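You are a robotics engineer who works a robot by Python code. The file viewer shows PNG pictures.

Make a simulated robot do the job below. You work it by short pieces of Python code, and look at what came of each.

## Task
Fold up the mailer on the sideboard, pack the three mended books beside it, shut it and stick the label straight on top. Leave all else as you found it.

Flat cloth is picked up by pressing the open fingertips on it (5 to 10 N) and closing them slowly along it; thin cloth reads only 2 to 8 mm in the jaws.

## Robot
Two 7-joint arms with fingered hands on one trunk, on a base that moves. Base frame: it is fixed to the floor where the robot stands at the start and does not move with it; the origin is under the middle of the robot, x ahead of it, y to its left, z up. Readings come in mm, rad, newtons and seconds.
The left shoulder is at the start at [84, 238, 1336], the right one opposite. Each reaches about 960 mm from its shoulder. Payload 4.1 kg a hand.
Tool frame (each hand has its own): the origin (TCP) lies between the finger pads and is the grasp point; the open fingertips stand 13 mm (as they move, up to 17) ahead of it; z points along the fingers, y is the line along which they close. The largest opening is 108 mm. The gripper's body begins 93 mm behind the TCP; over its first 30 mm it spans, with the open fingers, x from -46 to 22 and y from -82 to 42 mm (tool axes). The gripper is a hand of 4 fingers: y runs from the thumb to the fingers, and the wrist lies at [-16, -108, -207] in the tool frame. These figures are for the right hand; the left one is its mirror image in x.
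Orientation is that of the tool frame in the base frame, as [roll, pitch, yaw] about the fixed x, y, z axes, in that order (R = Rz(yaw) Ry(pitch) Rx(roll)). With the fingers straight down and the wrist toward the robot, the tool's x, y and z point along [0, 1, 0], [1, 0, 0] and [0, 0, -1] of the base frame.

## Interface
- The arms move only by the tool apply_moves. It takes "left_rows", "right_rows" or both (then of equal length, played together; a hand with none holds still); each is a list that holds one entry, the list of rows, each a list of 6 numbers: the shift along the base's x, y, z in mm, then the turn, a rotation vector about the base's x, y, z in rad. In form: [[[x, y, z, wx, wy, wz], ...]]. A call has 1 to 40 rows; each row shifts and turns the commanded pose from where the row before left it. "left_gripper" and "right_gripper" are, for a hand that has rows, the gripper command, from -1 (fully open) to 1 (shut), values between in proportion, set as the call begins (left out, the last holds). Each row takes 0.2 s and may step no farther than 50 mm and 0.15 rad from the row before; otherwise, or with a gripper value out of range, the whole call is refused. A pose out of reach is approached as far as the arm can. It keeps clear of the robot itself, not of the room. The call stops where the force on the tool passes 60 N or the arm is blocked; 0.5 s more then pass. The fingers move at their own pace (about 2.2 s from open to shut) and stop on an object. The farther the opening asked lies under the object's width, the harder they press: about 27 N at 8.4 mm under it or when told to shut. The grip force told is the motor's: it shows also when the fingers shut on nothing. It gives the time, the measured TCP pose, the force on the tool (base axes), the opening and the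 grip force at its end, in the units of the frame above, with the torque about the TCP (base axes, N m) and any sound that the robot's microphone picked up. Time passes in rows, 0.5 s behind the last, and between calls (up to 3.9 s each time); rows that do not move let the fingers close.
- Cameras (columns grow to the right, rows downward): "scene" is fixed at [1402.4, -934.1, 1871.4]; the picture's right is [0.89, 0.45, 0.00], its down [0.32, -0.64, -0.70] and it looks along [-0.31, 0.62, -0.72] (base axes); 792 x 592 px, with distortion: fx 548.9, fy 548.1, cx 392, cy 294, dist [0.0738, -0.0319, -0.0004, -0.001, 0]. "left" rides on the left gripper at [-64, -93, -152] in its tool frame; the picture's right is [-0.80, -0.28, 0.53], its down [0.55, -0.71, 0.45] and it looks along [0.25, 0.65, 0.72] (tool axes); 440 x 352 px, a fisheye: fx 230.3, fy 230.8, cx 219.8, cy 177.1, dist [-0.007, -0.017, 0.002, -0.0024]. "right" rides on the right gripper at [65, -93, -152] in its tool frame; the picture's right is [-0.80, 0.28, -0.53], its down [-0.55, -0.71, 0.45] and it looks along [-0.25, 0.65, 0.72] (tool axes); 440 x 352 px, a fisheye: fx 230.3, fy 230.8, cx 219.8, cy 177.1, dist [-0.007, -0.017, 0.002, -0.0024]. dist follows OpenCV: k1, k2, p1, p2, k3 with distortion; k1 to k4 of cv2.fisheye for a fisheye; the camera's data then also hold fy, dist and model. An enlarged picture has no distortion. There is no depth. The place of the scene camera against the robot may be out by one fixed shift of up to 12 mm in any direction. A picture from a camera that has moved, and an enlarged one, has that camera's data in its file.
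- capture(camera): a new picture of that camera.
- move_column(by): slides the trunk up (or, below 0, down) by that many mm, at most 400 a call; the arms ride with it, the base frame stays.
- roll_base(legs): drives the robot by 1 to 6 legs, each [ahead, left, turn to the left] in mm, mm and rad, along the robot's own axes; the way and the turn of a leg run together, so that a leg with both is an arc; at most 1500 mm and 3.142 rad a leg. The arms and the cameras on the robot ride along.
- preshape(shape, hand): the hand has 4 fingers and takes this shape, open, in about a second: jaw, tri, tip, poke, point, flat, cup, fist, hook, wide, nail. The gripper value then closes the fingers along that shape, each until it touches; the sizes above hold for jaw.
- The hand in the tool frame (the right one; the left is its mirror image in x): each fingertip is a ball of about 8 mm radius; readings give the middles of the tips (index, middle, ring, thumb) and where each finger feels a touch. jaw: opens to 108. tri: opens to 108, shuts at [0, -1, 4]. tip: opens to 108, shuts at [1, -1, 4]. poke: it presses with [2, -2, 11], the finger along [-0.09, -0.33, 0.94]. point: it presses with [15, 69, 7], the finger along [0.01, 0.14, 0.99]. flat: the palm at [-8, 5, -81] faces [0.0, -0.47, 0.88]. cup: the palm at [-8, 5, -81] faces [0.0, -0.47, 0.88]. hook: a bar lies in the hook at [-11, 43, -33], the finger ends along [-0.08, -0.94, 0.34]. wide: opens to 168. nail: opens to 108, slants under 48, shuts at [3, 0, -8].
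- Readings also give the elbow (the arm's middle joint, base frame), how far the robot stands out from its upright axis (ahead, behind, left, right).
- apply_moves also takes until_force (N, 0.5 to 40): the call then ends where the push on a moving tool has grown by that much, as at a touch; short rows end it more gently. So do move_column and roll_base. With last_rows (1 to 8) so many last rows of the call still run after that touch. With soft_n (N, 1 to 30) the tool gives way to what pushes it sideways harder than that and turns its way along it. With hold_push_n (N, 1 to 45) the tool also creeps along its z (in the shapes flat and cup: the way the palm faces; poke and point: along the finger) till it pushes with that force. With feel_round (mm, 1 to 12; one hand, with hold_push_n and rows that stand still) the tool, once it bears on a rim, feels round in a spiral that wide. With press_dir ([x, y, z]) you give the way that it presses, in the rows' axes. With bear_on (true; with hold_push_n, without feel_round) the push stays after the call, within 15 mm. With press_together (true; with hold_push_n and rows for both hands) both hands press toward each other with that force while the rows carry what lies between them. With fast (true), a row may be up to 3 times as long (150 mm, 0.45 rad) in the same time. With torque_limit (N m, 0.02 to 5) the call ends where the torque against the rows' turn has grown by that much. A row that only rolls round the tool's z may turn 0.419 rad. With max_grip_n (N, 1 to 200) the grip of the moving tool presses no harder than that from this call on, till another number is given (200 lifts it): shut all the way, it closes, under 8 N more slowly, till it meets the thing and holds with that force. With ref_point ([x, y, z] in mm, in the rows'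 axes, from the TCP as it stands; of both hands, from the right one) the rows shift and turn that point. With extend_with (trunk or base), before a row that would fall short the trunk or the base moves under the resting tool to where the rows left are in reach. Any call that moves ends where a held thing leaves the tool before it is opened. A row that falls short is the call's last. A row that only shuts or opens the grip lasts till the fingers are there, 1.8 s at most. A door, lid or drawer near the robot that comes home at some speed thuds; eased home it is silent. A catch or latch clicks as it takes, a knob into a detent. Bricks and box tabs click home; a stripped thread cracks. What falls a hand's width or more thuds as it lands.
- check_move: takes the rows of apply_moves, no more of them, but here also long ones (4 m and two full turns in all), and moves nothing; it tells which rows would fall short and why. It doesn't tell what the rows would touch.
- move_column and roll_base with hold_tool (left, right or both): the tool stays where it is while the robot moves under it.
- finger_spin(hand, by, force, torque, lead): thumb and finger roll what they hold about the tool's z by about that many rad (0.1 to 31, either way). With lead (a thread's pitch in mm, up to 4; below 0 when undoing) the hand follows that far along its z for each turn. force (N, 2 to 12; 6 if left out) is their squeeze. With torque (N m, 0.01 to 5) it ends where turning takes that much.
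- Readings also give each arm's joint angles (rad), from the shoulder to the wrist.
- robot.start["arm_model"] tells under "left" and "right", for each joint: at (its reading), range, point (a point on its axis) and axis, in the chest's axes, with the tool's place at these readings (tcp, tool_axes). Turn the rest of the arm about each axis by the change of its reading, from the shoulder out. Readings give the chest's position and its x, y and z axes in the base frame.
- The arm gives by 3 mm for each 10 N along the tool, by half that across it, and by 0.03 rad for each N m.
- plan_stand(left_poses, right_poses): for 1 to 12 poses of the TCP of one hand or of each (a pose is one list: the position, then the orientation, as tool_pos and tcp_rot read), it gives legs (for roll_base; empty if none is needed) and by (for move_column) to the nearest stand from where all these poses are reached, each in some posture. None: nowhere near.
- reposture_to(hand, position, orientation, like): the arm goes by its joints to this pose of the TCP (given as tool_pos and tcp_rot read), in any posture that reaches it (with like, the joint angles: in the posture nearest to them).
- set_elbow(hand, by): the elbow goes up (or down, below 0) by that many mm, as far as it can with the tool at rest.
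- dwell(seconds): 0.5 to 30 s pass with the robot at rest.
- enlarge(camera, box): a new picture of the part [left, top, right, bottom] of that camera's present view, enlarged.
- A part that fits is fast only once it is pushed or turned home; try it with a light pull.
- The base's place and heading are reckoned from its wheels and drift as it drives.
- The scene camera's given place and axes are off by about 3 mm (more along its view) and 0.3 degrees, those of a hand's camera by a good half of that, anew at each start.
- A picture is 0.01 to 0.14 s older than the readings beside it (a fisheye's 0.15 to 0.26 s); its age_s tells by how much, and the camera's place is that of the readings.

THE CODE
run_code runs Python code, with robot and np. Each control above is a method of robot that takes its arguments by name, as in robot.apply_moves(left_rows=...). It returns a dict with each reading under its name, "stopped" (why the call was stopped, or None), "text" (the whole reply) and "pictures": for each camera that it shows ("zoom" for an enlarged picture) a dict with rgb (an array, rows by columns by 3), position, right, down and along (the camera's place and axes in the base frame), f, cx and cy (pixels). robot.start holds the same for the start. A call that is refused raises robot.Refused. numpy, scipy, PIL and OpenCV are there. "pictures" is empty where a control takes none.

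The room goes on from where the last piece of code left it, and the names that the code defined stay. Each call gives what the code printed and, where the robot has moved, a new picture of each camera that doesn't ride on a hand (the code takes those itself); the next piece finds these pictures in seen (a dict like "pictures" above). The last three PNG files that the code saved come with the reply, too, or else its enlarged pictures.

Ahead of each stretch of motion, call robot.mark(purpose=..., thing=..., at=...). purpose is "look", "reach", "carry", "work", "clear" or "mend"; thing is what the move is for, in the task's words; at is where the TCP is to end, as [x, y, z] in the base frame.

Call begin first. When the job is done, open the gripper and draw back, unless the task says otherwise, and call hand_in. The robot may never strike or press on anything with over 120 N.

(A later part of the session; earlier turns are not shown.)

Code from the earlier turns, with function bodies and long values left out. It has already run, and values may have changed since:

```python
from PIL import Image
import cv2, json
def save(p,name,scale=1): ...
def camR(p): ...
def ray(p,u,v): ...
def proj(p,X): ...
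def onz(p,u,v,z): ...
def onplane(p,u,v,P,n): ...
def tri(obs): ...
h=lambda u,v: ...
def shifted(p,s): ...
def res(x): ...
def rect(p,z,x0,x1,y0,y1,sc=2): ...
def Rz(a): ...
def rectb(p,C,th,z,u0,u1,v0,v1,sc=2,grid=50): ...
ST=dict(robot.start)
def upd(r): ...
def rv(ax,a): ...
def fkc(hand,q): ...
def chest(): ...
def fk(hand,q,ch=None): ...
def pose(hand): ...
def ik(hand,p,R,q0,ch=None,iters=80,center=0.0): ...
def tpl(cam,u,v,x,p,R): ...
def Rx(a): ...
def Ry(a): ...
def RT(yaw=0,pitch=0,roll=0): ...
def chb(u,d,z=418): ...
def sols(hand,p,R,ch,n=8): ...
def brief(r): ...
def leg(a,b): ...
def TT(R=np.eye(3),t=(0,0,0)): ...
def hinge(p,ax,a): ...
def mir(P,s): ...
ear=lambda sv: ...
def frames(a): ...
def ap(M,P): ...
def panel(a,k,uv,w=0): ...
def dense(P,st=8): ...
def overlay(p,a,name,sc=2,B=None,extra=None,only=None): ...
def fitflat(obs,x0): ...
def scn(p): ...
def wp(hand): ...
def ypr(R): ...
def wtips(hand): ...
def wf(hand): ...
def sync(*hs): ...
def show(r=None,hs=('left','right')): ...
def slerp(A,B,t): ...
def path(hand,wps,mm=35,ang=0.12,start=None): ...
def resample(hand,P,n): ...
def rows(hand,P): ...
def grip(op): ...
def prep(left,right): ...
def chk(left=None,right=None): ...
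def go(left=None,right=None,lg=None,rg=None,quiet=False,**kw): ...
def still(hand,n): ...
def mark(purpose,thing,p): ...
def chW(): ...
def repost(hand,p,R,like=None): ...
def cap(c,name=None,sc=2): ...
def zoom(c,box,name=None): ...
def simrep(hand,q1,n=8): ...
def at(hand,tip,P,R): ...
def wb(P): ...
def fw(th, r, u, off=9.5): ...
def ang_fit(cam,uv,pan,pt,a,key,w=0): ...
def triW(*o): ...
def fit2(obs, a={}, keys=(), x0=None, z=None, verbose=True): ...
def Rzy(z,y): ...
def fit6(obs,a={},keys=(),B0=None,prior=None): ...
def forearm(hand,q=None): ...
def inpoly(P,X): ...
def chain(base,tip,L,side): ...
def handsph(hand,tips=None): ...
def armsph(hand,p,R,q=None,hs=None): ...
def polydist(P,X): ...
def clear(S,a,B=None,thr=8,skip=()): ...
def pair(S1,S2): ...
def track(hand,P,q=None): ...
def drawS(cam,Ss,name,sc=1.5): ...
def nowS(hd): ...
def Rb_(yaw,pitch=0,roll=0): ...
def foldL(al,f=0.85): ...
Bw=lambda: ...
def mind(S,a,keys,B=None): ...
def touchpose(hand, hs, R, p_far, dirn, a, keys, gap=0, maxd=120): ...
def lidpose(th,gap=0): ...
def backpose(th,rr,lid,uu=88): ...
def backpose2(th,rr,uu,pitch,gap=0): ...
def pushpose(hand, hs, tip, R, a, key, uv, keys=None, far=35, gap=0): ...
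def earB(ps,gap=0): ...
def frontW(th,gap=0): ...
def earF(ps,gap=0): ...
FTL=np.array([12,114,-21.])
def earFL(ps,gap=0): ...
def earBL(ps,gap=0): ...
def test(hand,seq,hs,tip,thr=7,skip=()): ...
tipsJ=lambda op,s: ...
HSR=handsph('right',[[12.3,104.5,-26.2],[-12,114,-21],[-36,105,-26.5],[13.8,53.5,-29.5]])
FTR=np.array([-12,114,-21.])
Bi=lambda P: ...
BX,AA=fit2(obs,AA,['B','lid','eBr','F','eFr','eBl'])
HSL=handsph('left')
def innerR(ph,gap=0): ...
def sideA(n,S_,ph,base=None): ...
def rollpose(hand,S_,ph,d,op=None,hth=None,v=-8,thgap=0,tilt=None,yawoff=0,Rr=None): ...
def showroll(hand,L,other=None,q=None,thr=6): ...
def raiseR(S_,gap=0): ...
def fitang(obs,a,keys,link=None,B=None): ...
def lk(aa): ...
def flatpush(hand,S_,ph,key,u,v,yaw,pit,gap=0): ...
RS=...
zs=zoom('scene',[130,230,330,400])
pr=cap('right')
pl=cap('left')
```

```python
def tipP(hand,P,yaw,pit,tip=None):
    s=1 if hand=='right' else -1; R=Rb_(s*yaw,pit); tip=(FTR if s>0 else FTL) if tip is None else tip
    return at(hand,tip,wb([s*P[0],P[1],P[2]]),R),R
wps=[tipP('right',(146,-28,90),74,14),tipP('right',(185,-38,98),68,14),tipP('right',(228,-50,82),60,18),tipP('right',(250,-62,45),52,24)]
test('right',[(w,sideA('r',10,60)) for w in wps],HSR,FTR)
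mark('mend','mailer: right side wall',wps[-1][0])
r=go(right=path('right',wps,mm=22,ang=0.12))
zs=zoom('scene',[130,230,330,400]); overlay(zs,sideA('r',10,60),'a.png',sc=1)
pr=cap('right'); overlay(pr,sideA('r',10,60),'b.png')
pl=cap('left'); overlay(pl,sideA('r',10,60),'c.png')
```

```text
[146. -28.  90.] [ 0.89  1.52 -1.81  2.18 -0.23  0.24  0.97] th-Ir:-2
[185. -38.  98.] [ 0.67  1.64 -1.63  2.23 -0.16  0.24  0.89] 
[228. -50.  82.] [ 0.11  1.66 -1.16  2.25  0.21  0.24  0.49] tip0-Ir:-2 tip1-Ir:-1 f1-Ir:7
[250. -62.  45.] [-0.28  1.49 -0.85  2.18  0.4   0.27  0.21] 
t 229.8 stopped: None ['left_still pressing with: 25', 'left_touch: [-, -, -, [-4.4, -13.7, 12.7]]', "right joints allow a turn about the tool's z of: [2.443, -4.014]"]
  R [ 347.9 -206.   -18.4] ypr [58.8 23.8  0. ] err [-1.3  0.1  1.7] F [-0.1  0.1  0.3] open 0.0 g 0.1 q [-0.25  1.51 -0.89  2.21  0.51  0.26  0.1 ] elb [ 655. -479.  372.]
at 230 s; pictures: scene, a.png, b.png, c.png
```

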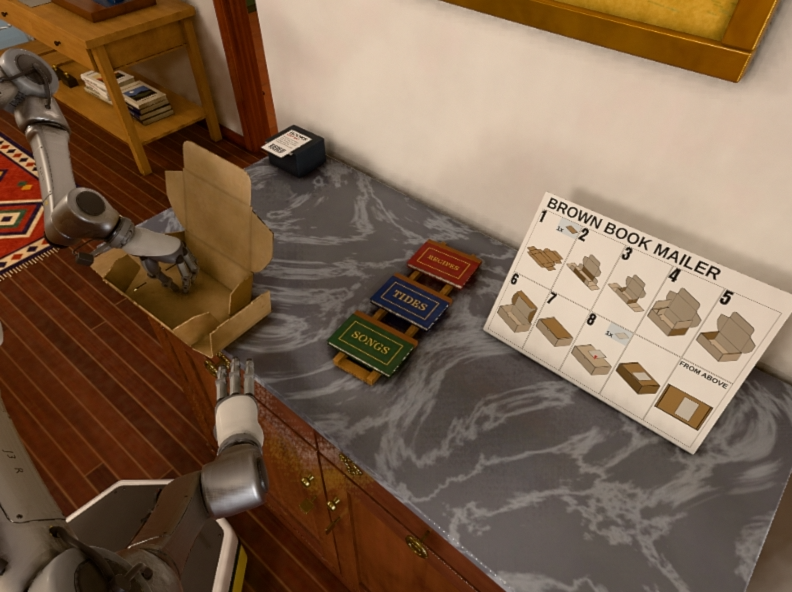

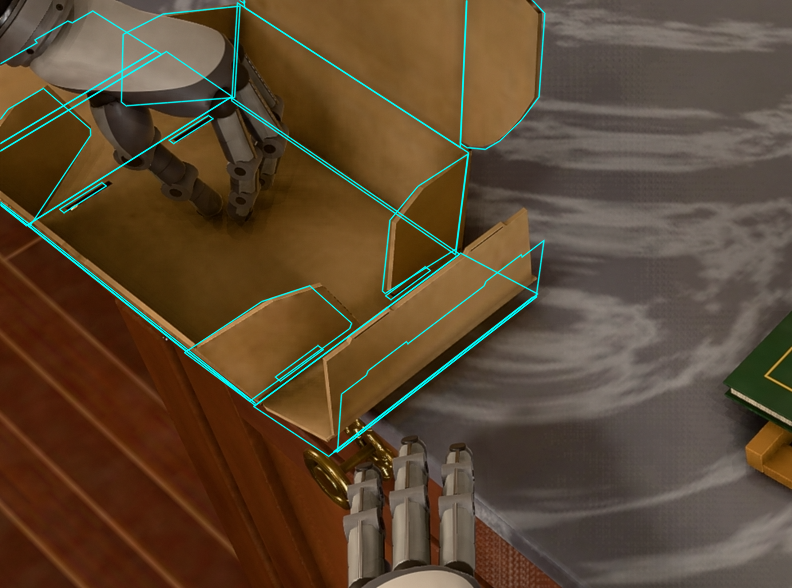

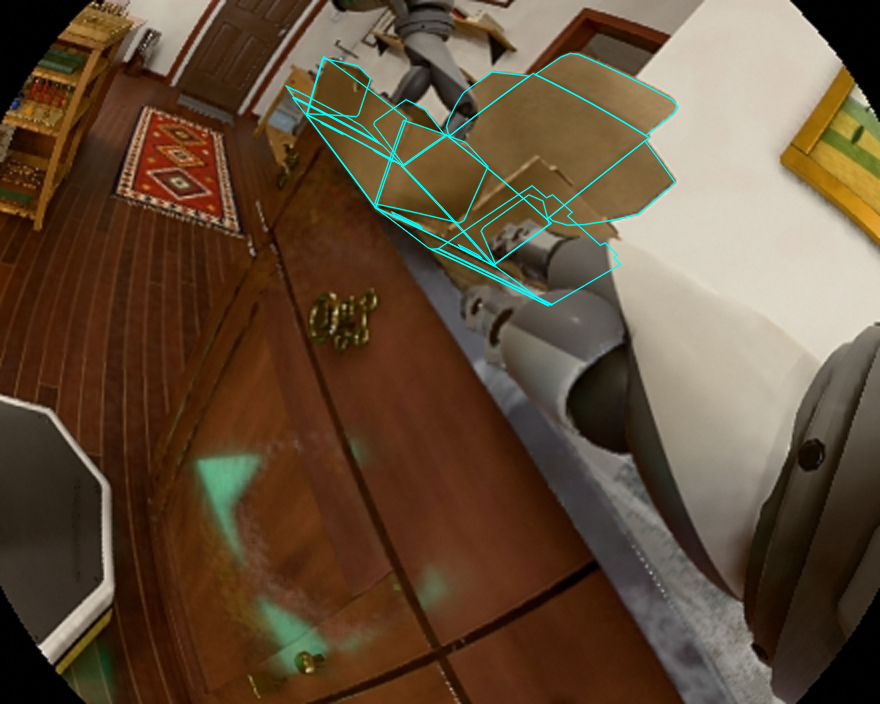

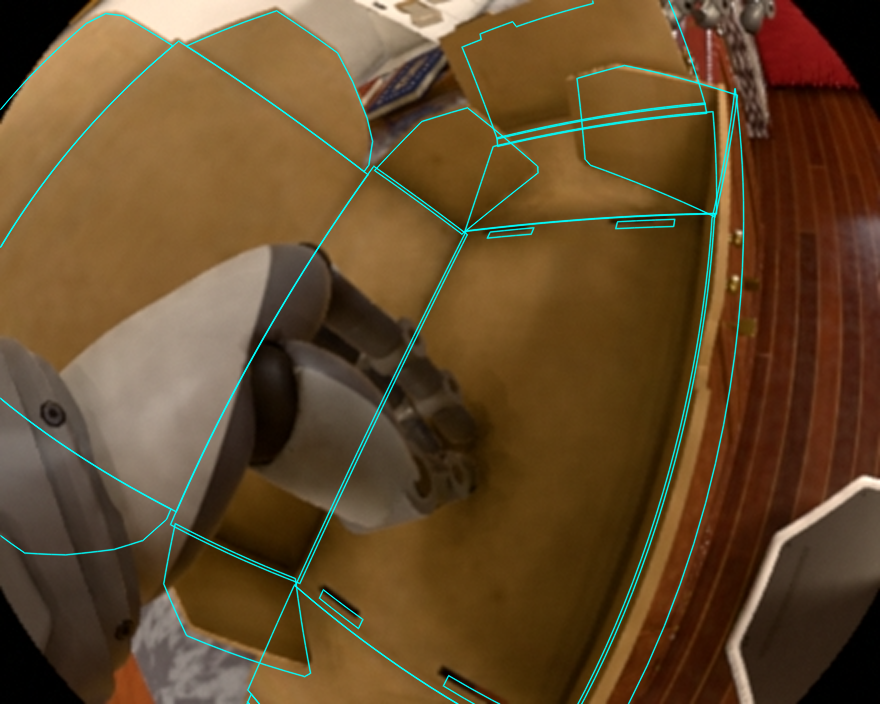

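```python
a_=fitang([(zs,325,358,'Ir',(268,-71.5),-1.5),(zs,537,280,'Sr',(190,78),-1.5),(zs,525,208,'Ir',(268,71.5),-1.5),(zs,328,441,'Sr',(190,-78),-1.5)],sideA('r',15,60),['Sr','Ir'],lk)
a2=fitang([(zs,191,346,'F',(113.5,-150),-1.5),(zs,321,284,'eFr',(186,-132),-1.5)],a_,['F','eFr'])
overlay(zs,a2,'a.png',sc=1)
AA['F']=a2['F']; AA['eFr']=a2['eFr']
def thumbP(hand,P,tilt,op,yawoff=0):
    s=1 if hand=='right' else -1; R=Rb_(s*(90-yawoff),tilt); T=np.array(tipsJ(op,s))
    return at(hand,T[3],wb([s*P[0],P[1],P[2]]),R),R
def showT(hand,L,op,other=None,thr=6,q=None):
    s=1 if hand=='right' else -1; n='r' if s>0 else 'l'
    qs=track(hand,[l[0] for l in L],q); hs=handsph(hand,tipsJ(op,s)); T=np.array(tipsJ(op,s))
    for (P,a),q in zip(L,qs):
        SS=armsph(hand,*P,q,hs); X=Bi(T@P[1].T+P[0]).round()
        print('S%.0f ph%.0f'%(a.get('S'+n,0),a.get('R'+n,0)+a.get('I'+n,0)),'idx',X[0],'th',X[3],q,clear(SS,a,thr=thr),pair(other,SS) if other else '')
    return qs
L=[(thumbP('right',(275,-55,24),48,50,30),sideA('r',18,62)),(thumbP('right',(250,-36,20),56,50,26),sideA('r',18,62)),(thumbP('right',(215,-32,18),58,50,25),sideA('r',27,82)),(thumbP('right',(192,-30,19),58,50,24),sideA('r',32,95)),(thumbP('right',(176,-28,25),58,50,22),sideA('r',35,100))]
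showT('right',L,50,nowS('left'),thr=22)
```

```text
{'Sr': np.float64(19.1), 'Ir': np.float64(30.0)} [-3.6  3.1 -3.3  0.2 -0.9  2.  -4.1  0.9]
{'F': np.float64(75.2), 'eFr': np.float64(74.2)} [-0.1 -1.  -0.7  0.4]
S18 ph62 idx [230. -43.  73.] th [275. -55.  24.] [ 0.11  1.4  -1.11  2.06  0.42  0.66  0.27] tip3-table:18 f0-Ir:19 th-table:20 tip0-Ir:21 f0/tip0:219
S18 ph62 idx [211. -30.  75.] th [250. -36.  20.] [ 0.19  1.29 -1.17  1.93  0.36  0.82  0.33] tip0-Ir:1 f0-Ir:2 f1-Ir:5 tip1-Ir:10 th-table:13 tip3-table:14 f2-Ir:19 tip2-Ir:20 f0/tip0:197
S27 ph82 idx [177. -27.  74.] th [215. -32.  18.] [ 0.2   1.22 -1.17  1.94  0.34  0.77  0.31] tip0-Ir:-5 f0-Ir:1 tip1-Ir:3 f1-Ir:6 th-table:11 tip3-table:12 tip2-Ir:13 f2-Ir:18 f0/tip0:165
S32 ph95 idx [154. -26.  75.] th [192. -30.  19.] [ 0.21  1.18 -1.17  1.97  0.32  0.72  0.32] tip0-Ir:-8 tip1-Ir:-6 f0-Ir:-4 f1-Ir:0 tip2-Ir:3 f2-Ir:10 th-table:12 tip0-eFr:12 tip3-table:12 tip3-Sr:13 tip3-Rr:13 th-Sr:18 th-Rr:18 tip3-Ir:18 f0-eFr:18 th-Ir:21 f0/tip0:143
S35 ph100 idx [138. -25.  81.] th [176. -28.  25.] [ 0.24  1.17 -1.18  1.98  0.3   0.7   0.35] tip1-Ir:-9 tip0-Ir:-6 f0-Ir:-6 f1-Ir:-2 tip2-Ir:-1 tip0-eFr:2 tip3-Sr:3 tip3-Rr:6 th-Sr:6 th-Rr:7 f2-Ir:7 f0-eFr:11 th-Ir:12 tip3-Ir:12 tip1-eFr:13 th-table:18 tip3-table:18 f1-eFr:19 f0/tip0:128
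at 230 s; pictures: a.png
```

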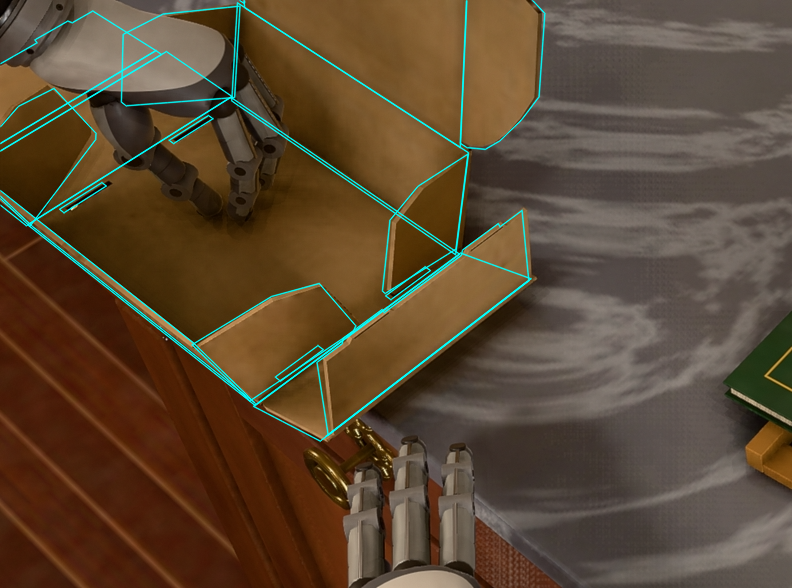

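```python
op=56
def thS(S_,h_,gap=0): 
    return panel({'Sr':S_},'Sr',[(116+h_,0)],-3-8-gap)[0]
def onS(hand,S_,h_,v,tilt,op,yo,gap=0):
    P=thS(S_,h_,gap); return thumbP(hand,(P[0],v,P[2]),tilt,op,yo)
L=[(thumbP('right',(275,-55,22),50,op,30),sideA('r',19,60)),(thumbP('right',(250,-38,17),60,op,28),sideA('r',19,60)),(thumbP('right',(215,-34,16),64,op,26),sideA('r',26,78)),(thumbP('right',(192,-32,17),65,op,25),sideA('r',31,92)),
   (onS('right',36,64,-30,65,op,24),sideA('r',36,95)),(onS('right',50,61,-25,62,op,18),sideA('r',50,86)),(onS('right',65,59,-18,50,op,10),sideA('r',65,85)),(onS('right',78,55,-12,41,op,4),sideA('r',78,83)),(onS('right',88,49,-9,35,op,0),sideA('r',88,83))]
qs=showT('right',L,op,nowS('left'),thr=8)
for (P,a),q in zip(L,qs): print(clear(armsph('right',*P,q,handsph('right',tipsJ(op,1))),a,thr=45,skip=('tip0','tip1','tip2','f0','f1','f2','th','tip3','palm')))
c=chk(right=path('right',[l[0] for l in L],mm=20,ang=0.12))
```

```text
S19 ph60 idx [228. -42.  77.] th [275. -55.  22.] [ 0.1   1.38 -1.1   2.04  0.42  0.7   0.27]  f0/tip0:217
S19 ph60 idx [212. -31.  79.] th [250. -38.  17.] [ 0.14  1.26 -1.13  1.91  0.38  0.87  0.28] tip0-Ir:1 f0-Ir:3 f1-Ir:8 f0/tip0:199
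S26 ph78 idx [180. -31.  81.] th [215. -34.  16.] [ 0.16  1.18 -1.15  1.9   0.36  0.89  0.28] tip0-Ir:-4 f0-Ir:2 tip1-Ir:4 th-table:7 f1-Ir:8 f0/tip0:169
S31 ph92 idx [158. -30.  82.] th [192. -32.  17.] [ 0.17  1.13 -1.15  1.91  0.34  0.86  0.28] tip0-Ir:-8 tip1-Ir:-1 f0-Ir:0 f1-Ir:6 wrist-table:8 th-table:8 f0/tip0:148
S36 ph95 idx [140. -28.  94.] th [173. -30.  28.] [ 0.18  1.12 -1.14  1.95  0.33  0.8   0.29] tip0-Ir:-8 tip1-Ir:-2 tip3-Sr:-0 f0-Ir:0 tip3-Rr:4 th-Sr:4 th-Rr:4 f1-Ir:5 tip2-Ir:6 f0/tip0:131
S50 ph86 idx [126. -26. 103.] th [162. -25.  39.] [ 0.29  1.14 -1.21  1.95  0.26  0.78  0.4 ] tip0-Ir:-7 tip1-Ir:-3 tip3-Sr:-0 f0-Ir:2 tip2-Ir:4 f1-Ir:5 th-Sr:6 tip3-Rr:6 th-Rr:7 f0/tip0:118
S65 ph85 idx [101. -22. 103.] th [150. -18.  48.] [ 0.51  1.19 -1.35  1.99  0.11  0.64  0.62] tip0-Ir:-5 tip1-Ir:-4 tip3-Sr:-0 tip2-Ir:1 f0-Ir:4 f1-Ir:5 th-Sr:6 tip3-eFr:7 tip3-Rr:8 f0/tip1:92
S78 ph83 idx [ 81. -20.  97.] th [137. -12.  50.] [ 0.72  1.18 -1.49  1.99 -0.03  0.56  0.8 ] tip0-Ir:-6 tip1-Ir:-6 tip2-Ir:-2 tip3-Sr:-0 f1-Ir:3 f0-Ir:3 tip3-eFr:5 th-Sr:7 f2-Ir:7 f0/f1:67
S88 ph83 idx [ 67. -21.  88.] th [127.  -9.  47.] [ 0.85  1.15 -1.59  1.97 -0.14  0.52  0.93] tip0-Ir:-7 tip1-Ir:-7 tip2-Ir:-4 tip3-Sr:-0 f1-Ir:2 f0-Ir:2 tip3-eFr:3 f2-Ir:5 th-Sr:7 f0/f1:49

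wrist-table:31 flange-table:41
wrist-table:13 flange-table:26
wrist-table:8 flange-table:22
wrist-table:14 flange-table:29
wrist-table:29 flange-table:40 fore-table:44



check 23 rows: every row is in reach
right fingertips at the last pose, as now bent (base frame): [[658.0, -447.0, 1166.0], [651.0, -422.0, 1168.0], [667.0, -401.0, 1166.0], [700.0, -458.0, 1139.0]]
at 230 s; pictures: scene
```

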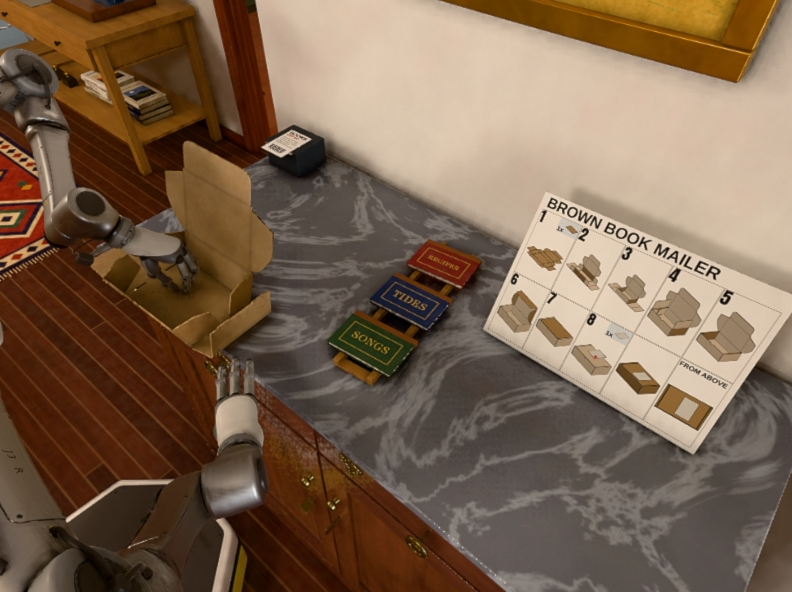

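```python
L=[(thumbP('right',(275,-62,26),50,op,34),sideA('r',19,60)),(thumbP('right',(250,-44,20),60,op,33),sideA('r',19,60)),(thumbP('right',(215,-40,18),64,op,32),sideA('r',26,78)),(thumbP('right',(195,-38,18),65,op,31),sideA('r',31,92)),
   (onS('right',36,64,-35,65,op,28),sideA('r',36,95)),(onS('right',50,61,-27,62,op,20),sideA('r',50,86)),(onS('right',65,59,-18,51,op,11),sideA('r',65,85)),(onS('right',78,56,-10,43,op,4),sideA('r',78,83)),(onS('right',88,51,-6,37,op,0),sideA('r',88,83))]
P1=path('right',[l[0] for l in L[:2]],mm=22,ang=0.1)
qs=track('right',P1)
for i,(P,q) in enumerate(zip(P1,qs)):
    o=max(op,108-10*max(0,i-1)); print(i,o,clear(armsph('right',*P,q,handsph('right',tipsJ(o,1))),sideA('r',19,60),thr=10))
```

```text
0 108 
1 108 
2 98 
3 88 
4 78 
5 68 
6 58 tip0-Ir:9 f0-Ir:10
7 56 tip0-Ir:1 f0-Ir:3
at 230 s; pictures: none, as the robot has not moved
```

```python
mark('reach','mailer: right side wall',L[1][0][0])
r=upd(robot.preshape(shape='jaw',hand='right'))
r=go(right=path('right',[l[0] for l in L[:2]],mm=18,ang=0.08),rg=grip(op))
mark('work','mailer: roll the right side wall over',L[-1][0][0])
r=go(right=path('right',[l[0] for l in L[2:4]],mm=10,ang=0.1),until_force=10)
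print(ST['right_fingertips'],Bi(wtips('right')).round())
zs=zoom('scene',[130,230,330,400]); overlay(zs,L[3][1],'a.png',sc=1)
pr=cap('right'); overlay(pr,L[3][1],'b.png')
pl=cap('left'); overlay(pl,L[3][1],'c.png')
```

```text
t 233.9 stopped: None ['left_still pressing with: 25', 'left_touch: [-, -, -, [-4.4, -13.8, 12.8]]', "right joints allow a turn about the tool's z of: [0.873, -4.014]"]
  R [ 256.4 -122.    55.3] ypr [63.5 60.1 -0.2] err [-0.2  1.6  1.7] F [-1.  -0.5  0.1] open 55.9 g 0.1 q [ 0.01  1.25 -1.01  1.99  0.41  0.79  0.22] elb [ 631. -438.  269.]
t 236.7 stopped: None ['left_still pressing with: 25', 'left_touch: [-, -, -, [-3.9, -13.4, 12.8]]', 'right_touch: [[12.3, 38.1, 12.7], -, -, -]', "right joints allow a turn about the tool's z of: [1.745, -3.84]"]
  R [ 205.2 -125.7   53.8] ypr [65.3 64.8 -0.2] err [ 1.4 -0.1  1. ] F [ 1.1 -0.6  1.2] open 56.2 g 0.1 q [ 0.04  1.14 -1.05  2.    0.4   0.77  0.18] elb [ 610. -428.  223.]
[[8.0, 36.3, 4.7], [-9.7, 36.1, 3.2], [-27.3, 35.8, 0.2], [-2.9, -36.8, 2.9]] [[163. -31.  84.]
 [173. -17.  85.]
 [185.  -3.  86.]
 [197. -39.  19.]]
at 237 s; pictures: scene, a.png, b.png, c.png
```

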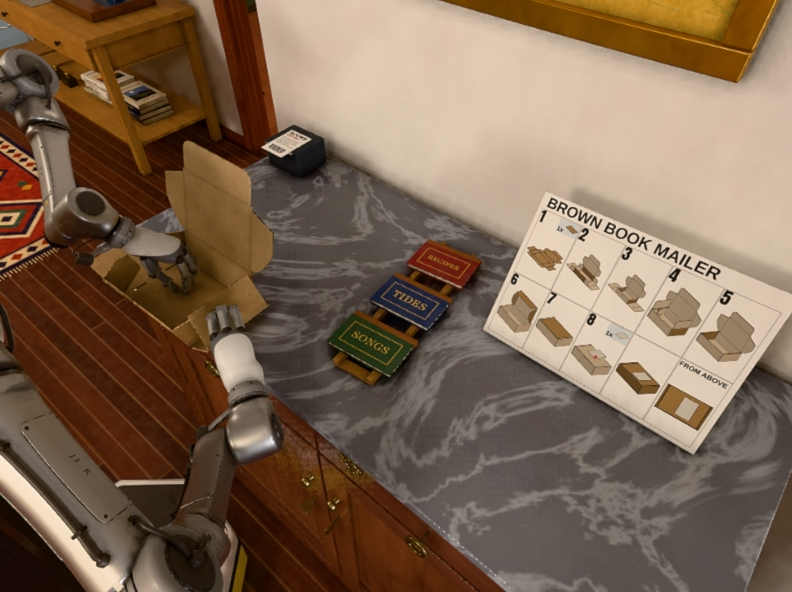

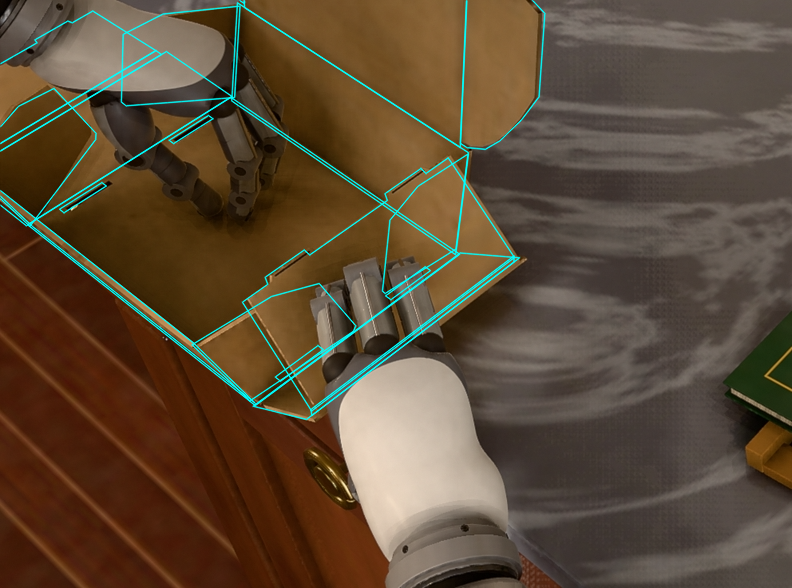

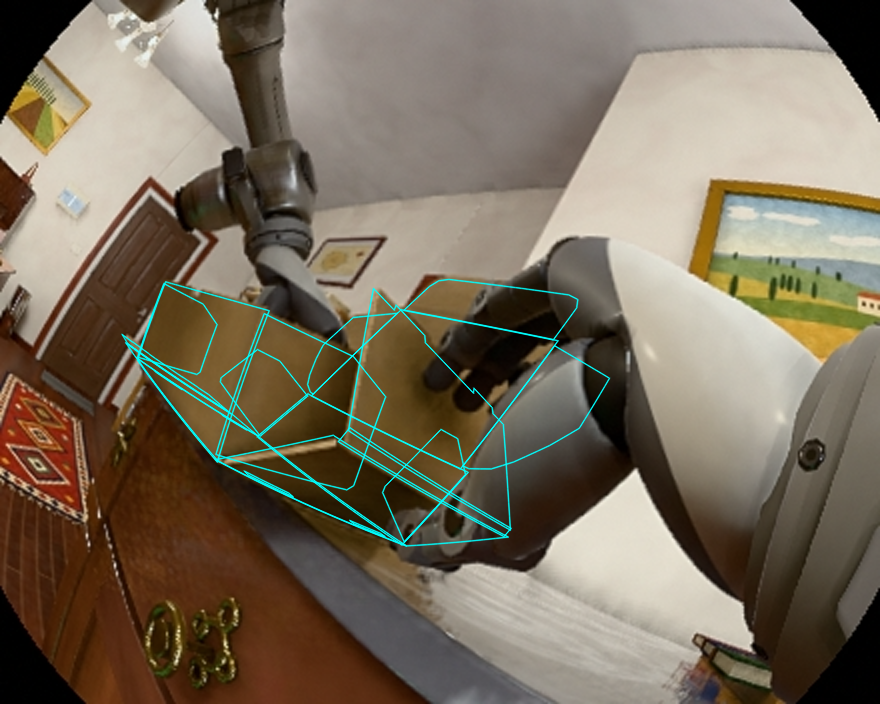

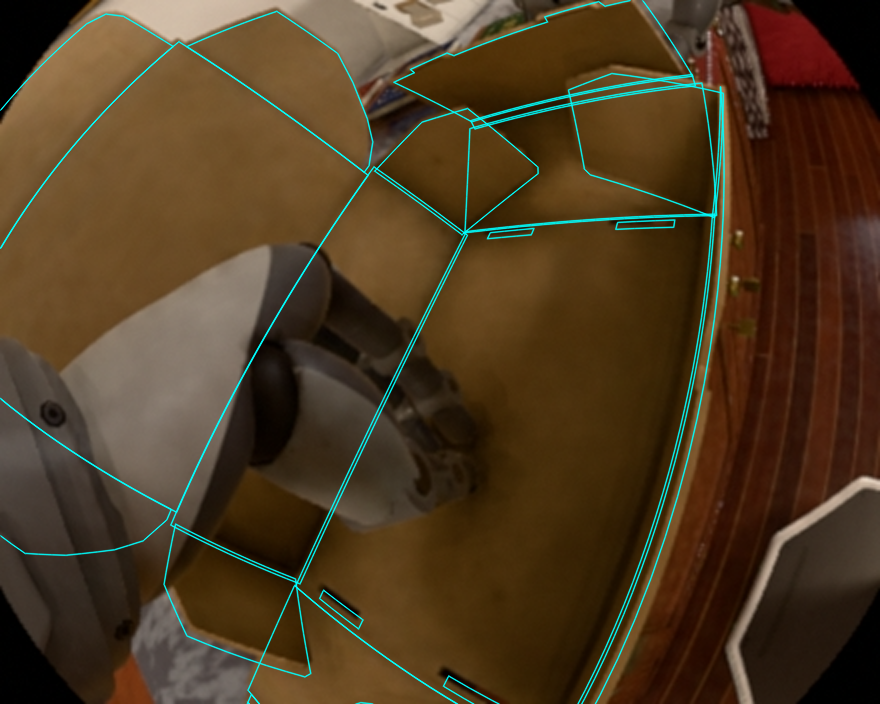

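```python
Lb=[(thumbP('right',(180,-36,20),65,op,29),None)]+L[4:]
r=go(right=path('right',[l[0] for l in Lb],mm=10,ang=0.08),until_force=14)
show(hs=('left',))
print(ST['right_fingertips'],Bi(wtips('right')).round())
zs=zoom('scene',[130,230,330,400]); overlay(zs,L[-1][1],'a.png',sc=1)
pr=cap('right'); overlay(pr,L[-1][1],'b.png')
pl=cap('left'); overlay(pl,L[-1][1],'c.png')
```

```text
t 241.0 stopped: None ['left_still pressing with: 25', 'left_touch: [-, -, -, [-4.0, -14.2, 13.6]]', 'right_touch: [-, [-12.0, 35.9, 12.5], -, [-3.2, -30.2, 7.2]]', "right joints allow a turn about the tool's z of: [1.571, -6.283]"]
  R [ 121.6 -109.4   77.5] ypr [96.8 37.   0.2] err [2.6 0.4 3.5] F [ 2.  -1.7  2.5] open 56.0 g 0.0 q [ 0.87  1.16 -1.62  1.99 -0.07  0.54  0.85] elb [ 581. -232.  331.]
  L [  -7.3 -106.4   15.2] ypr [-38.9   5.   -0.1] err [ 1.1 -0.6 -0.2] F [-3.8  0.3 24.6] open 2.8 g 0.1 q [ 1.16  0.83 -2.02  2.35 -0.1  -1.08  1.72] elb [-406. -123.  332.]
[[8.8, 35.2, 3.6], [-10.8, 36.9, 4.0], [-27.3, 35.8, 0.2], [-2.7, -35.1, 3.3]] [[ 72. -18.  95.]
 [ 71.   2.  96.]
 [ 74.  18.  98.]
 [129.  -6.  53.]]
at 241 s; pictures: scene, a.png, b.png, c.png
```

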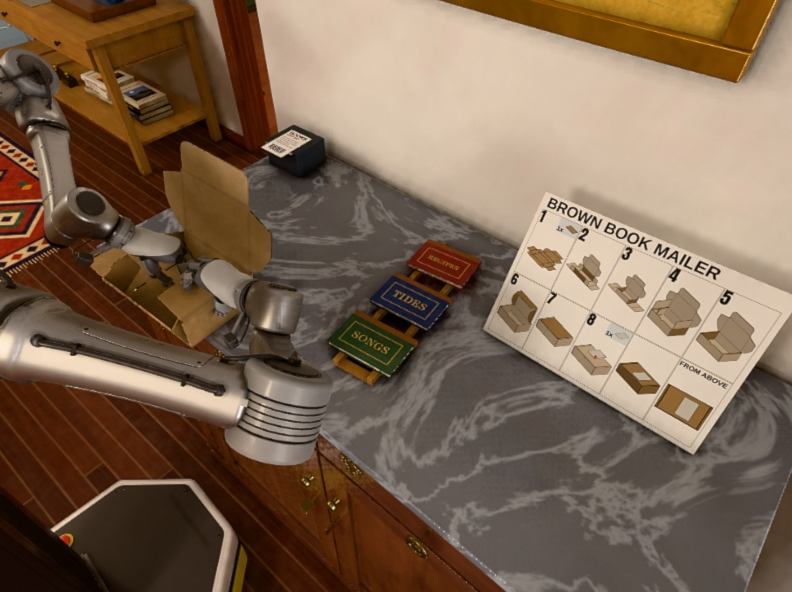

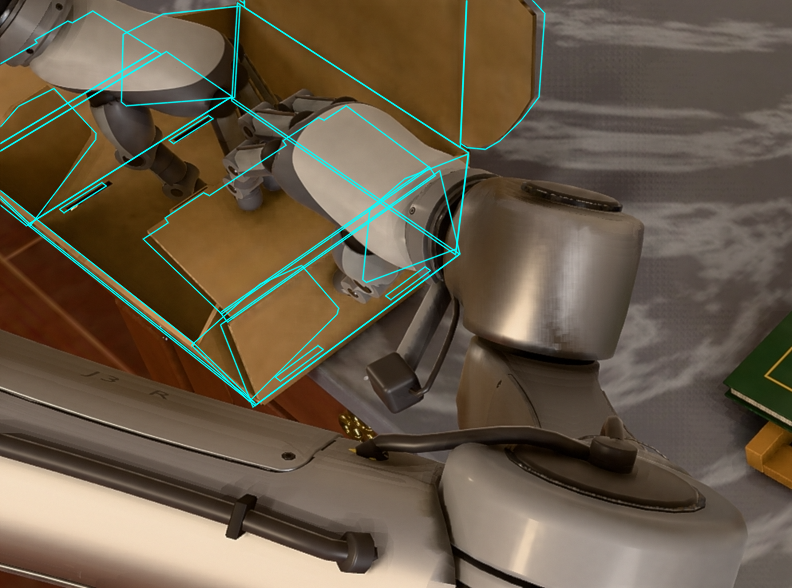

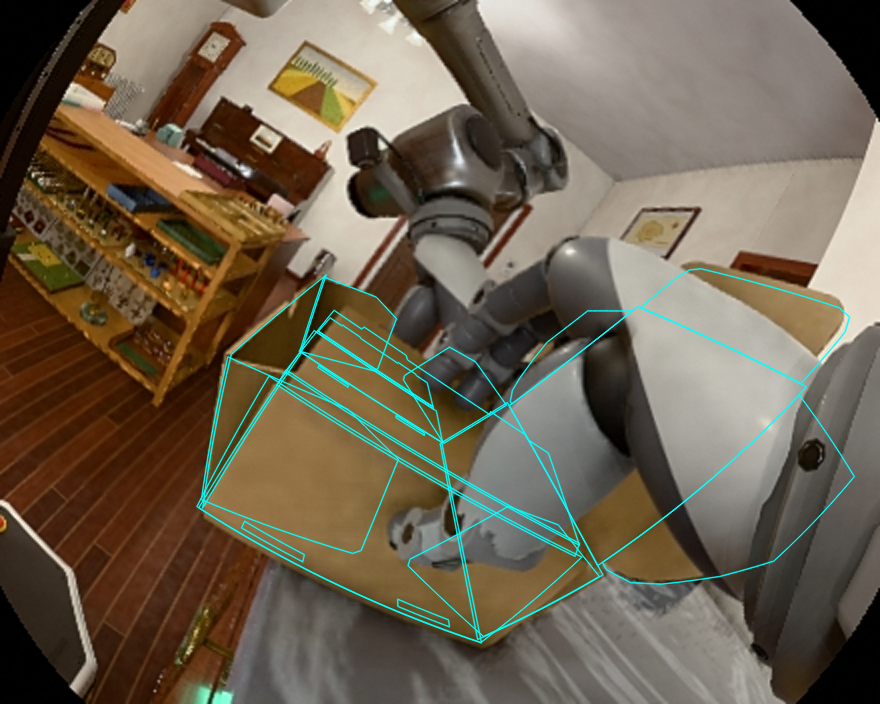

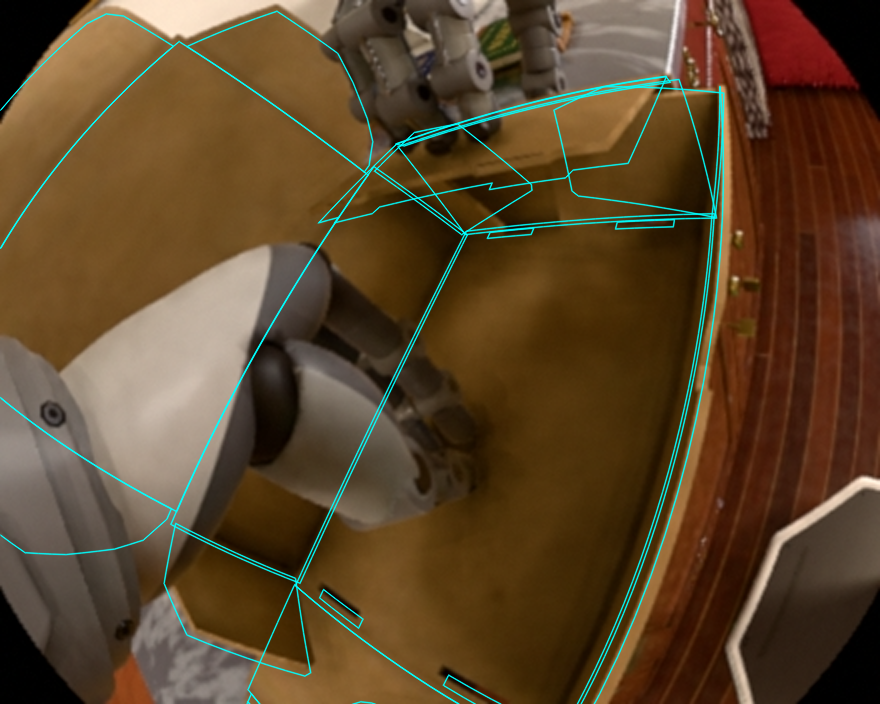

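```python
RO=[rollpose('right',89,92,47,op=56,v=-8),rollpose('right',89,105,50,op=56,v=-8),rollpose('right',89,118,53,op=56,v=-8),rollpose('right',89,130,57,op=56,v=-8)]
showroll('right',RO,nowS('left'))
r=go(right=path('right',[l[0] for l in RO],mm=8,ang=0.08),until_force=18)
show(hs=('left',))
print(ST['right_fingertips'],Bi(wtips('right')).round())
zs=zoom('scene',[130,230,330,400]); overlay(zs,RO[-1][1],'a.png',sc=1)
pr=cap('right'); overlay(pr,RO[-1][1],'b.png')
pl=cap('left'); overlay(pl,RO[-1][1],'c.png')
```

```text
S89 ph92 op56 hth48 tilt33 [98. -8. 70.] [ 0.9   1.15 -1.64  1.98 -0.13  0.48  0.92] tip0-Ir:-0 tip1-Ir:-0 tip3-Sr:0 tip2-Ir:2 tip3-eFr:6 f0/f1:46
S89 ph105 op56 hth43 tilt26 [95. -8. 61.] [ 0.99  1.13 -1.73  2.   -0.23  0.39  1.05] tip0-Ir:-0 tip1-Ir:-0 tip3-Sr:-0 tip2-Ir:2 tip3-eFr:5 f0/f1:39
S89 ph118 op56 hth32 tilt25 [95. -8. 49.] [ 0.99  1.11 -1.73  1.98 -0.27  0.38  1.08] tip1-Ir:-0 tip0-Ir:-0 tip3-Sr:-0 tip2-Ir:2 tip3-eFr:3 f0/f1:35
S89 ph130 op56 hth16 tilt27 [95. -8. 34.] [ 0.91  1.09 -1.67  1.93 -0.28  0.42  1.05] tip0-Ir:-0 tip1-Ir:-0 tip3-Sr:-0 tip2-Ir:1 tip3-eFr:4 f0/f1:36
t 242.6 stopped: stopped in row 5 (right hand): the force on the tool changed by as much as was asked; the commanded pose now lies on the row's line, as far along as the tool got ['left_still pressing with: 25', 'left_touch: [-, -, -, [-4.8, -12.5, 13.1]]', 'right_touch: [-, [-9.2, 35.7, 12.4], -, -]', "right joints allow a turn about the tool's z of: [1.571, -4.538]", "stopped in row 5 (right hand): the force on the tool changed by as much as was asked; the commanded pose now lies on the row's line, as far along as the tool got"]
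  R [ 112.1 -109.1   73.3] ypr [97.  28.1 -0.3] err [0. 0. 0.] F [-3.3 -1.2  7.5] open 55.3 g 0.0 q [ 1.02  1.15 -1.75  2.03 -0.16  0.4   0.99] elb [ 569. -203.  360.]
  L [  -7.2 -105.9   15.5] ypr [-38.8   5.1  -0.2] err [ 1.2 -0.   0.1] F [-3.2  0.1 26.8] open 2.4 g 0.1 q [ 1.16  0.83 -2.02  2.35 -0.11 -1.08  1.72] elb [-406. -123.  332.]
[[8.0, 34.7, 3.9], [-10.0, 36.5, 5.2], [-27.3, 35.8, 0.2], [-2.9, -35.7, 3.0]] [[ 61. -16.  86.]
 [ 58.   2.  85.]
 [ 61.  19.  90.]
 [123.  -4.  53.]]
at 243 s; pictures: scene, a.png, b.png, c.png
```

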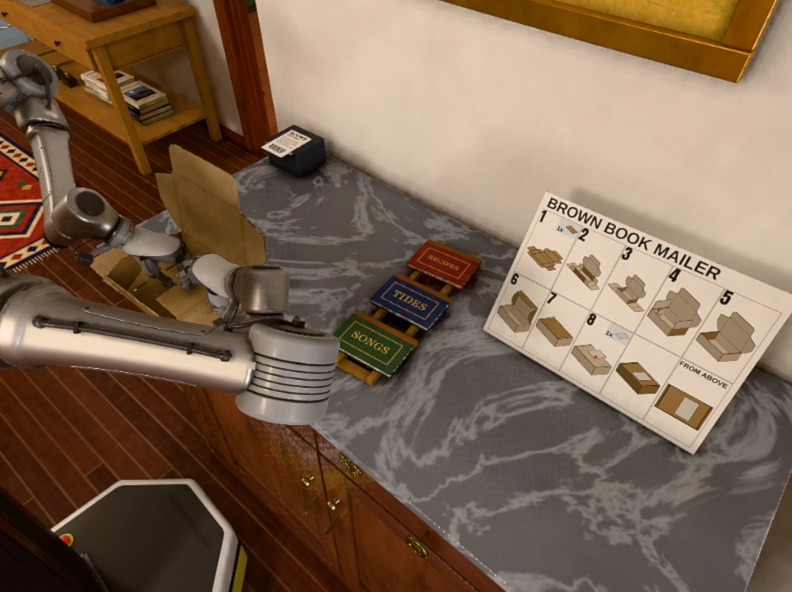

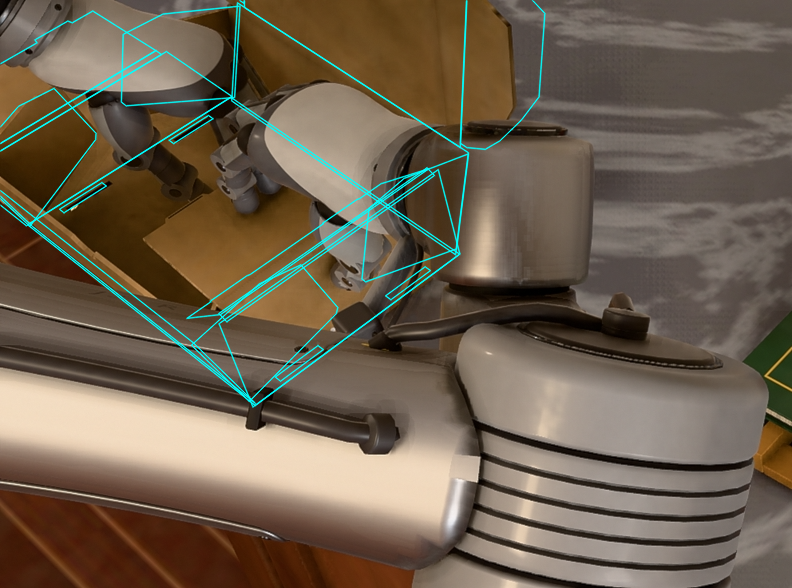

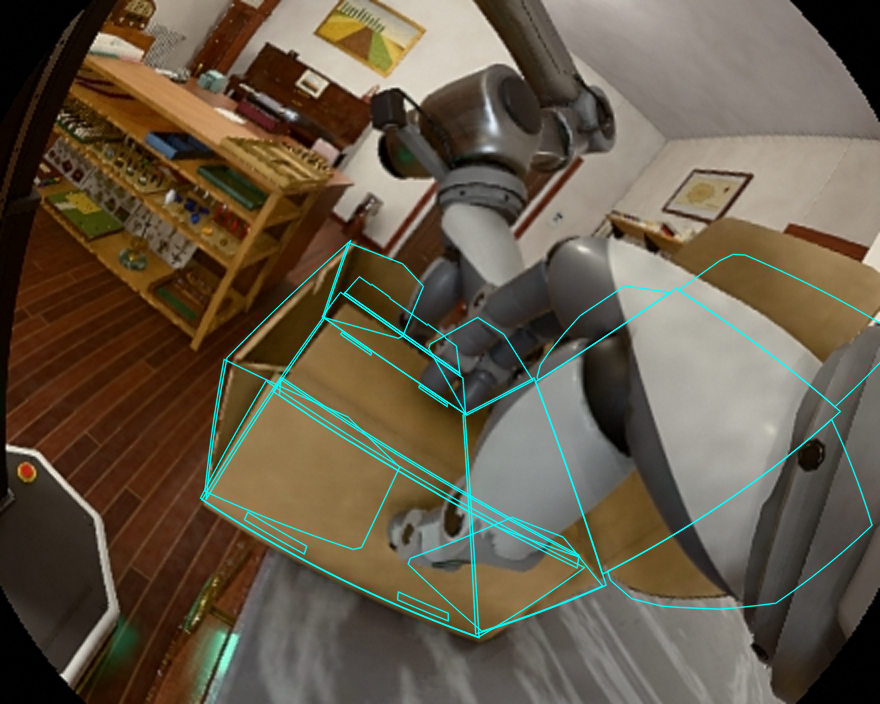

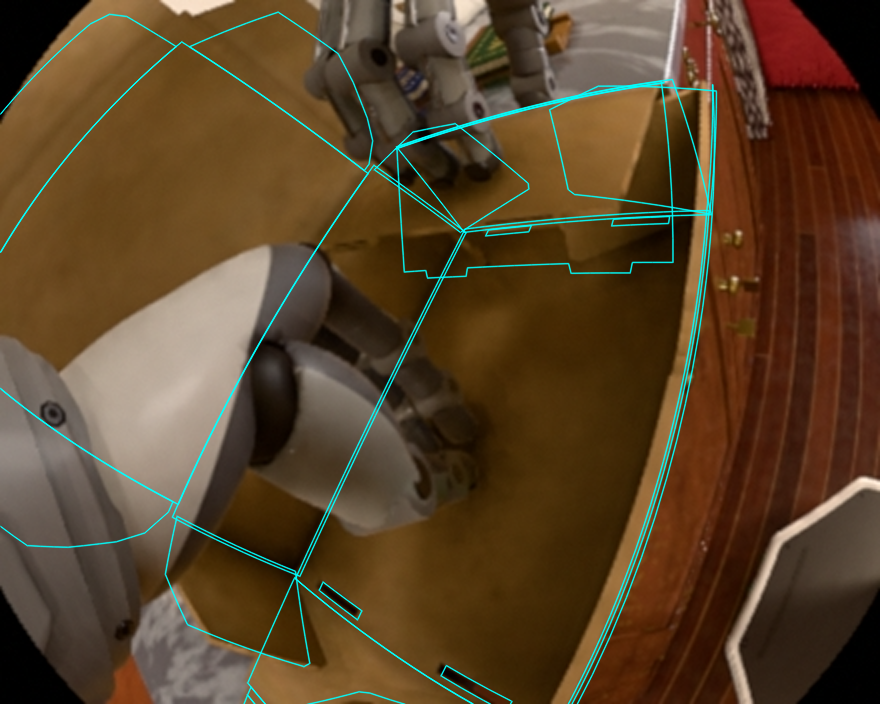

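```python
z3=zoom('left',[180,30,380,170])
im=np.asarray(z3['rgb']).astype(float); im=np.clip((im/255)**0.6*255,0,255).astype(np.uint8); Image.fromarray(cv2.resize(im,None,fx=2,fy=2,interpolation=cv2.INTER_CUBIC)).save('a.png')
z4=zoom('right',[90,110,250,270]); save(z4,'b.png',2)
z5=zoom('scene',[70,130,290,330],'c.png')
```

```text
at 243 s; pictures: a.png, b.png, c.png
```

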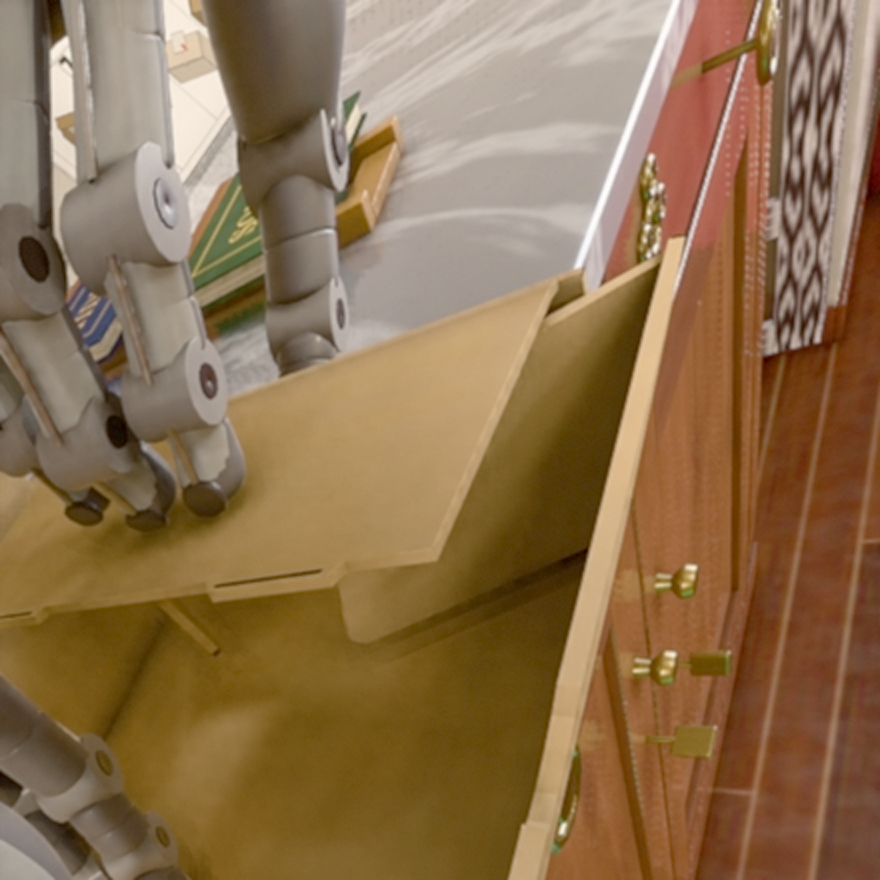

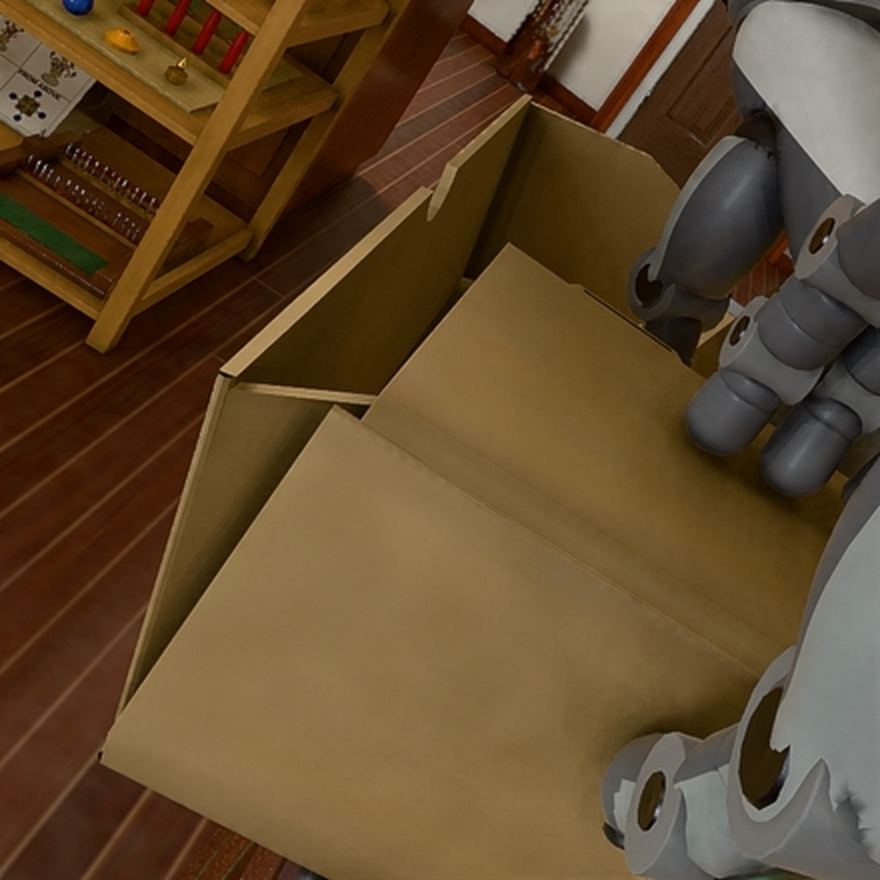

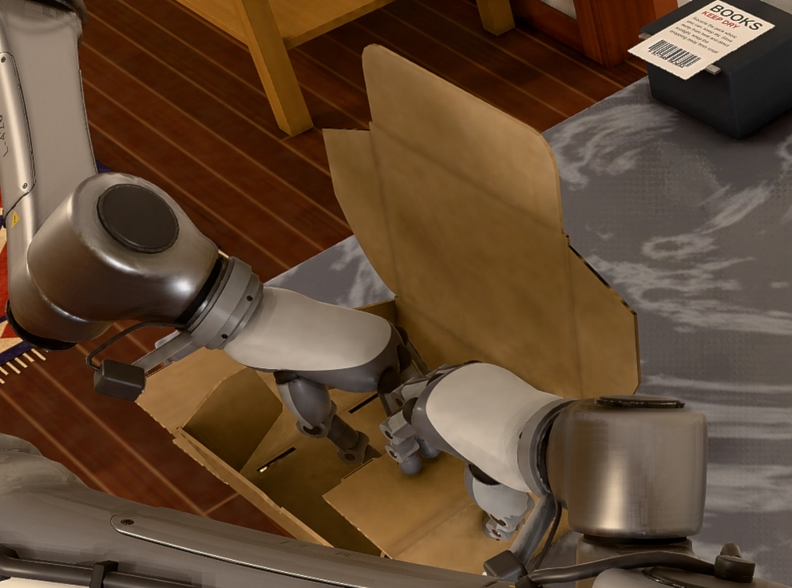

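```python
obs=[(z3,*h(352,641),'eFr',(186,-81),-1.5),(z3,*h(217,655),'eBr',(186,81),-1.5),(z3,*h(438,552),'Ir',(268,-71.5),-3),(z3,*h(555,283),'Ir',(196.5,-74),-3),(z3,*h(675,238),'F',(113.5,-150),-1.5),
     (z4,*h(335,405),'Sr',(190,-78),-3),(z4,*h(228,375),'F',(113.5,-150),-1.5),(z4,*h(510,243),'Ir',(268,-71.5),-3),(z4,*h(102,760),'Sr',(116,-78),-3),(z4,*h(529,96),'F',(-113.5,-150),-1.5),
     (z5,567,236,'lid',(106,300),-1.5),(z5,371,124,'lid',(-106,300),-1.5),(z5,396,298,'B',(-113.5,150),-1.5)]
B_,a_=fit2(obs,{**sideA('r',92,88),'eFr':110,'eBr':110,'F':82,'B':80},['Sr','Rr','Ir','eFr','eBr','F','B','lid'])
overlay(z3,a_,'a.png',B=B_); overlay(z4,a_,'b.png',B=B_); overlay(z5,a_,'c.png',B=B_,sc=1)
```

```text
pose [  19.19 -109.94    6.02] {'Sr': np.float64(96.1), 'Rr': np.float64(53.5), 'Ir': np.float64(28.6), 'eFr': np.float64(126.2), 'eBr': np.float64(130.6), 'F': np.float64(78.3), 'B': np.float64(76.5), 'lid': np.float64(5.6)} res mm [0.  1.3 1.2 2.2 1.9 1.7 1.5 1.8 3.2 0.8 1.2 2.1 1.8]
at 243 s; pictures: a.png, b.png, c.png
```

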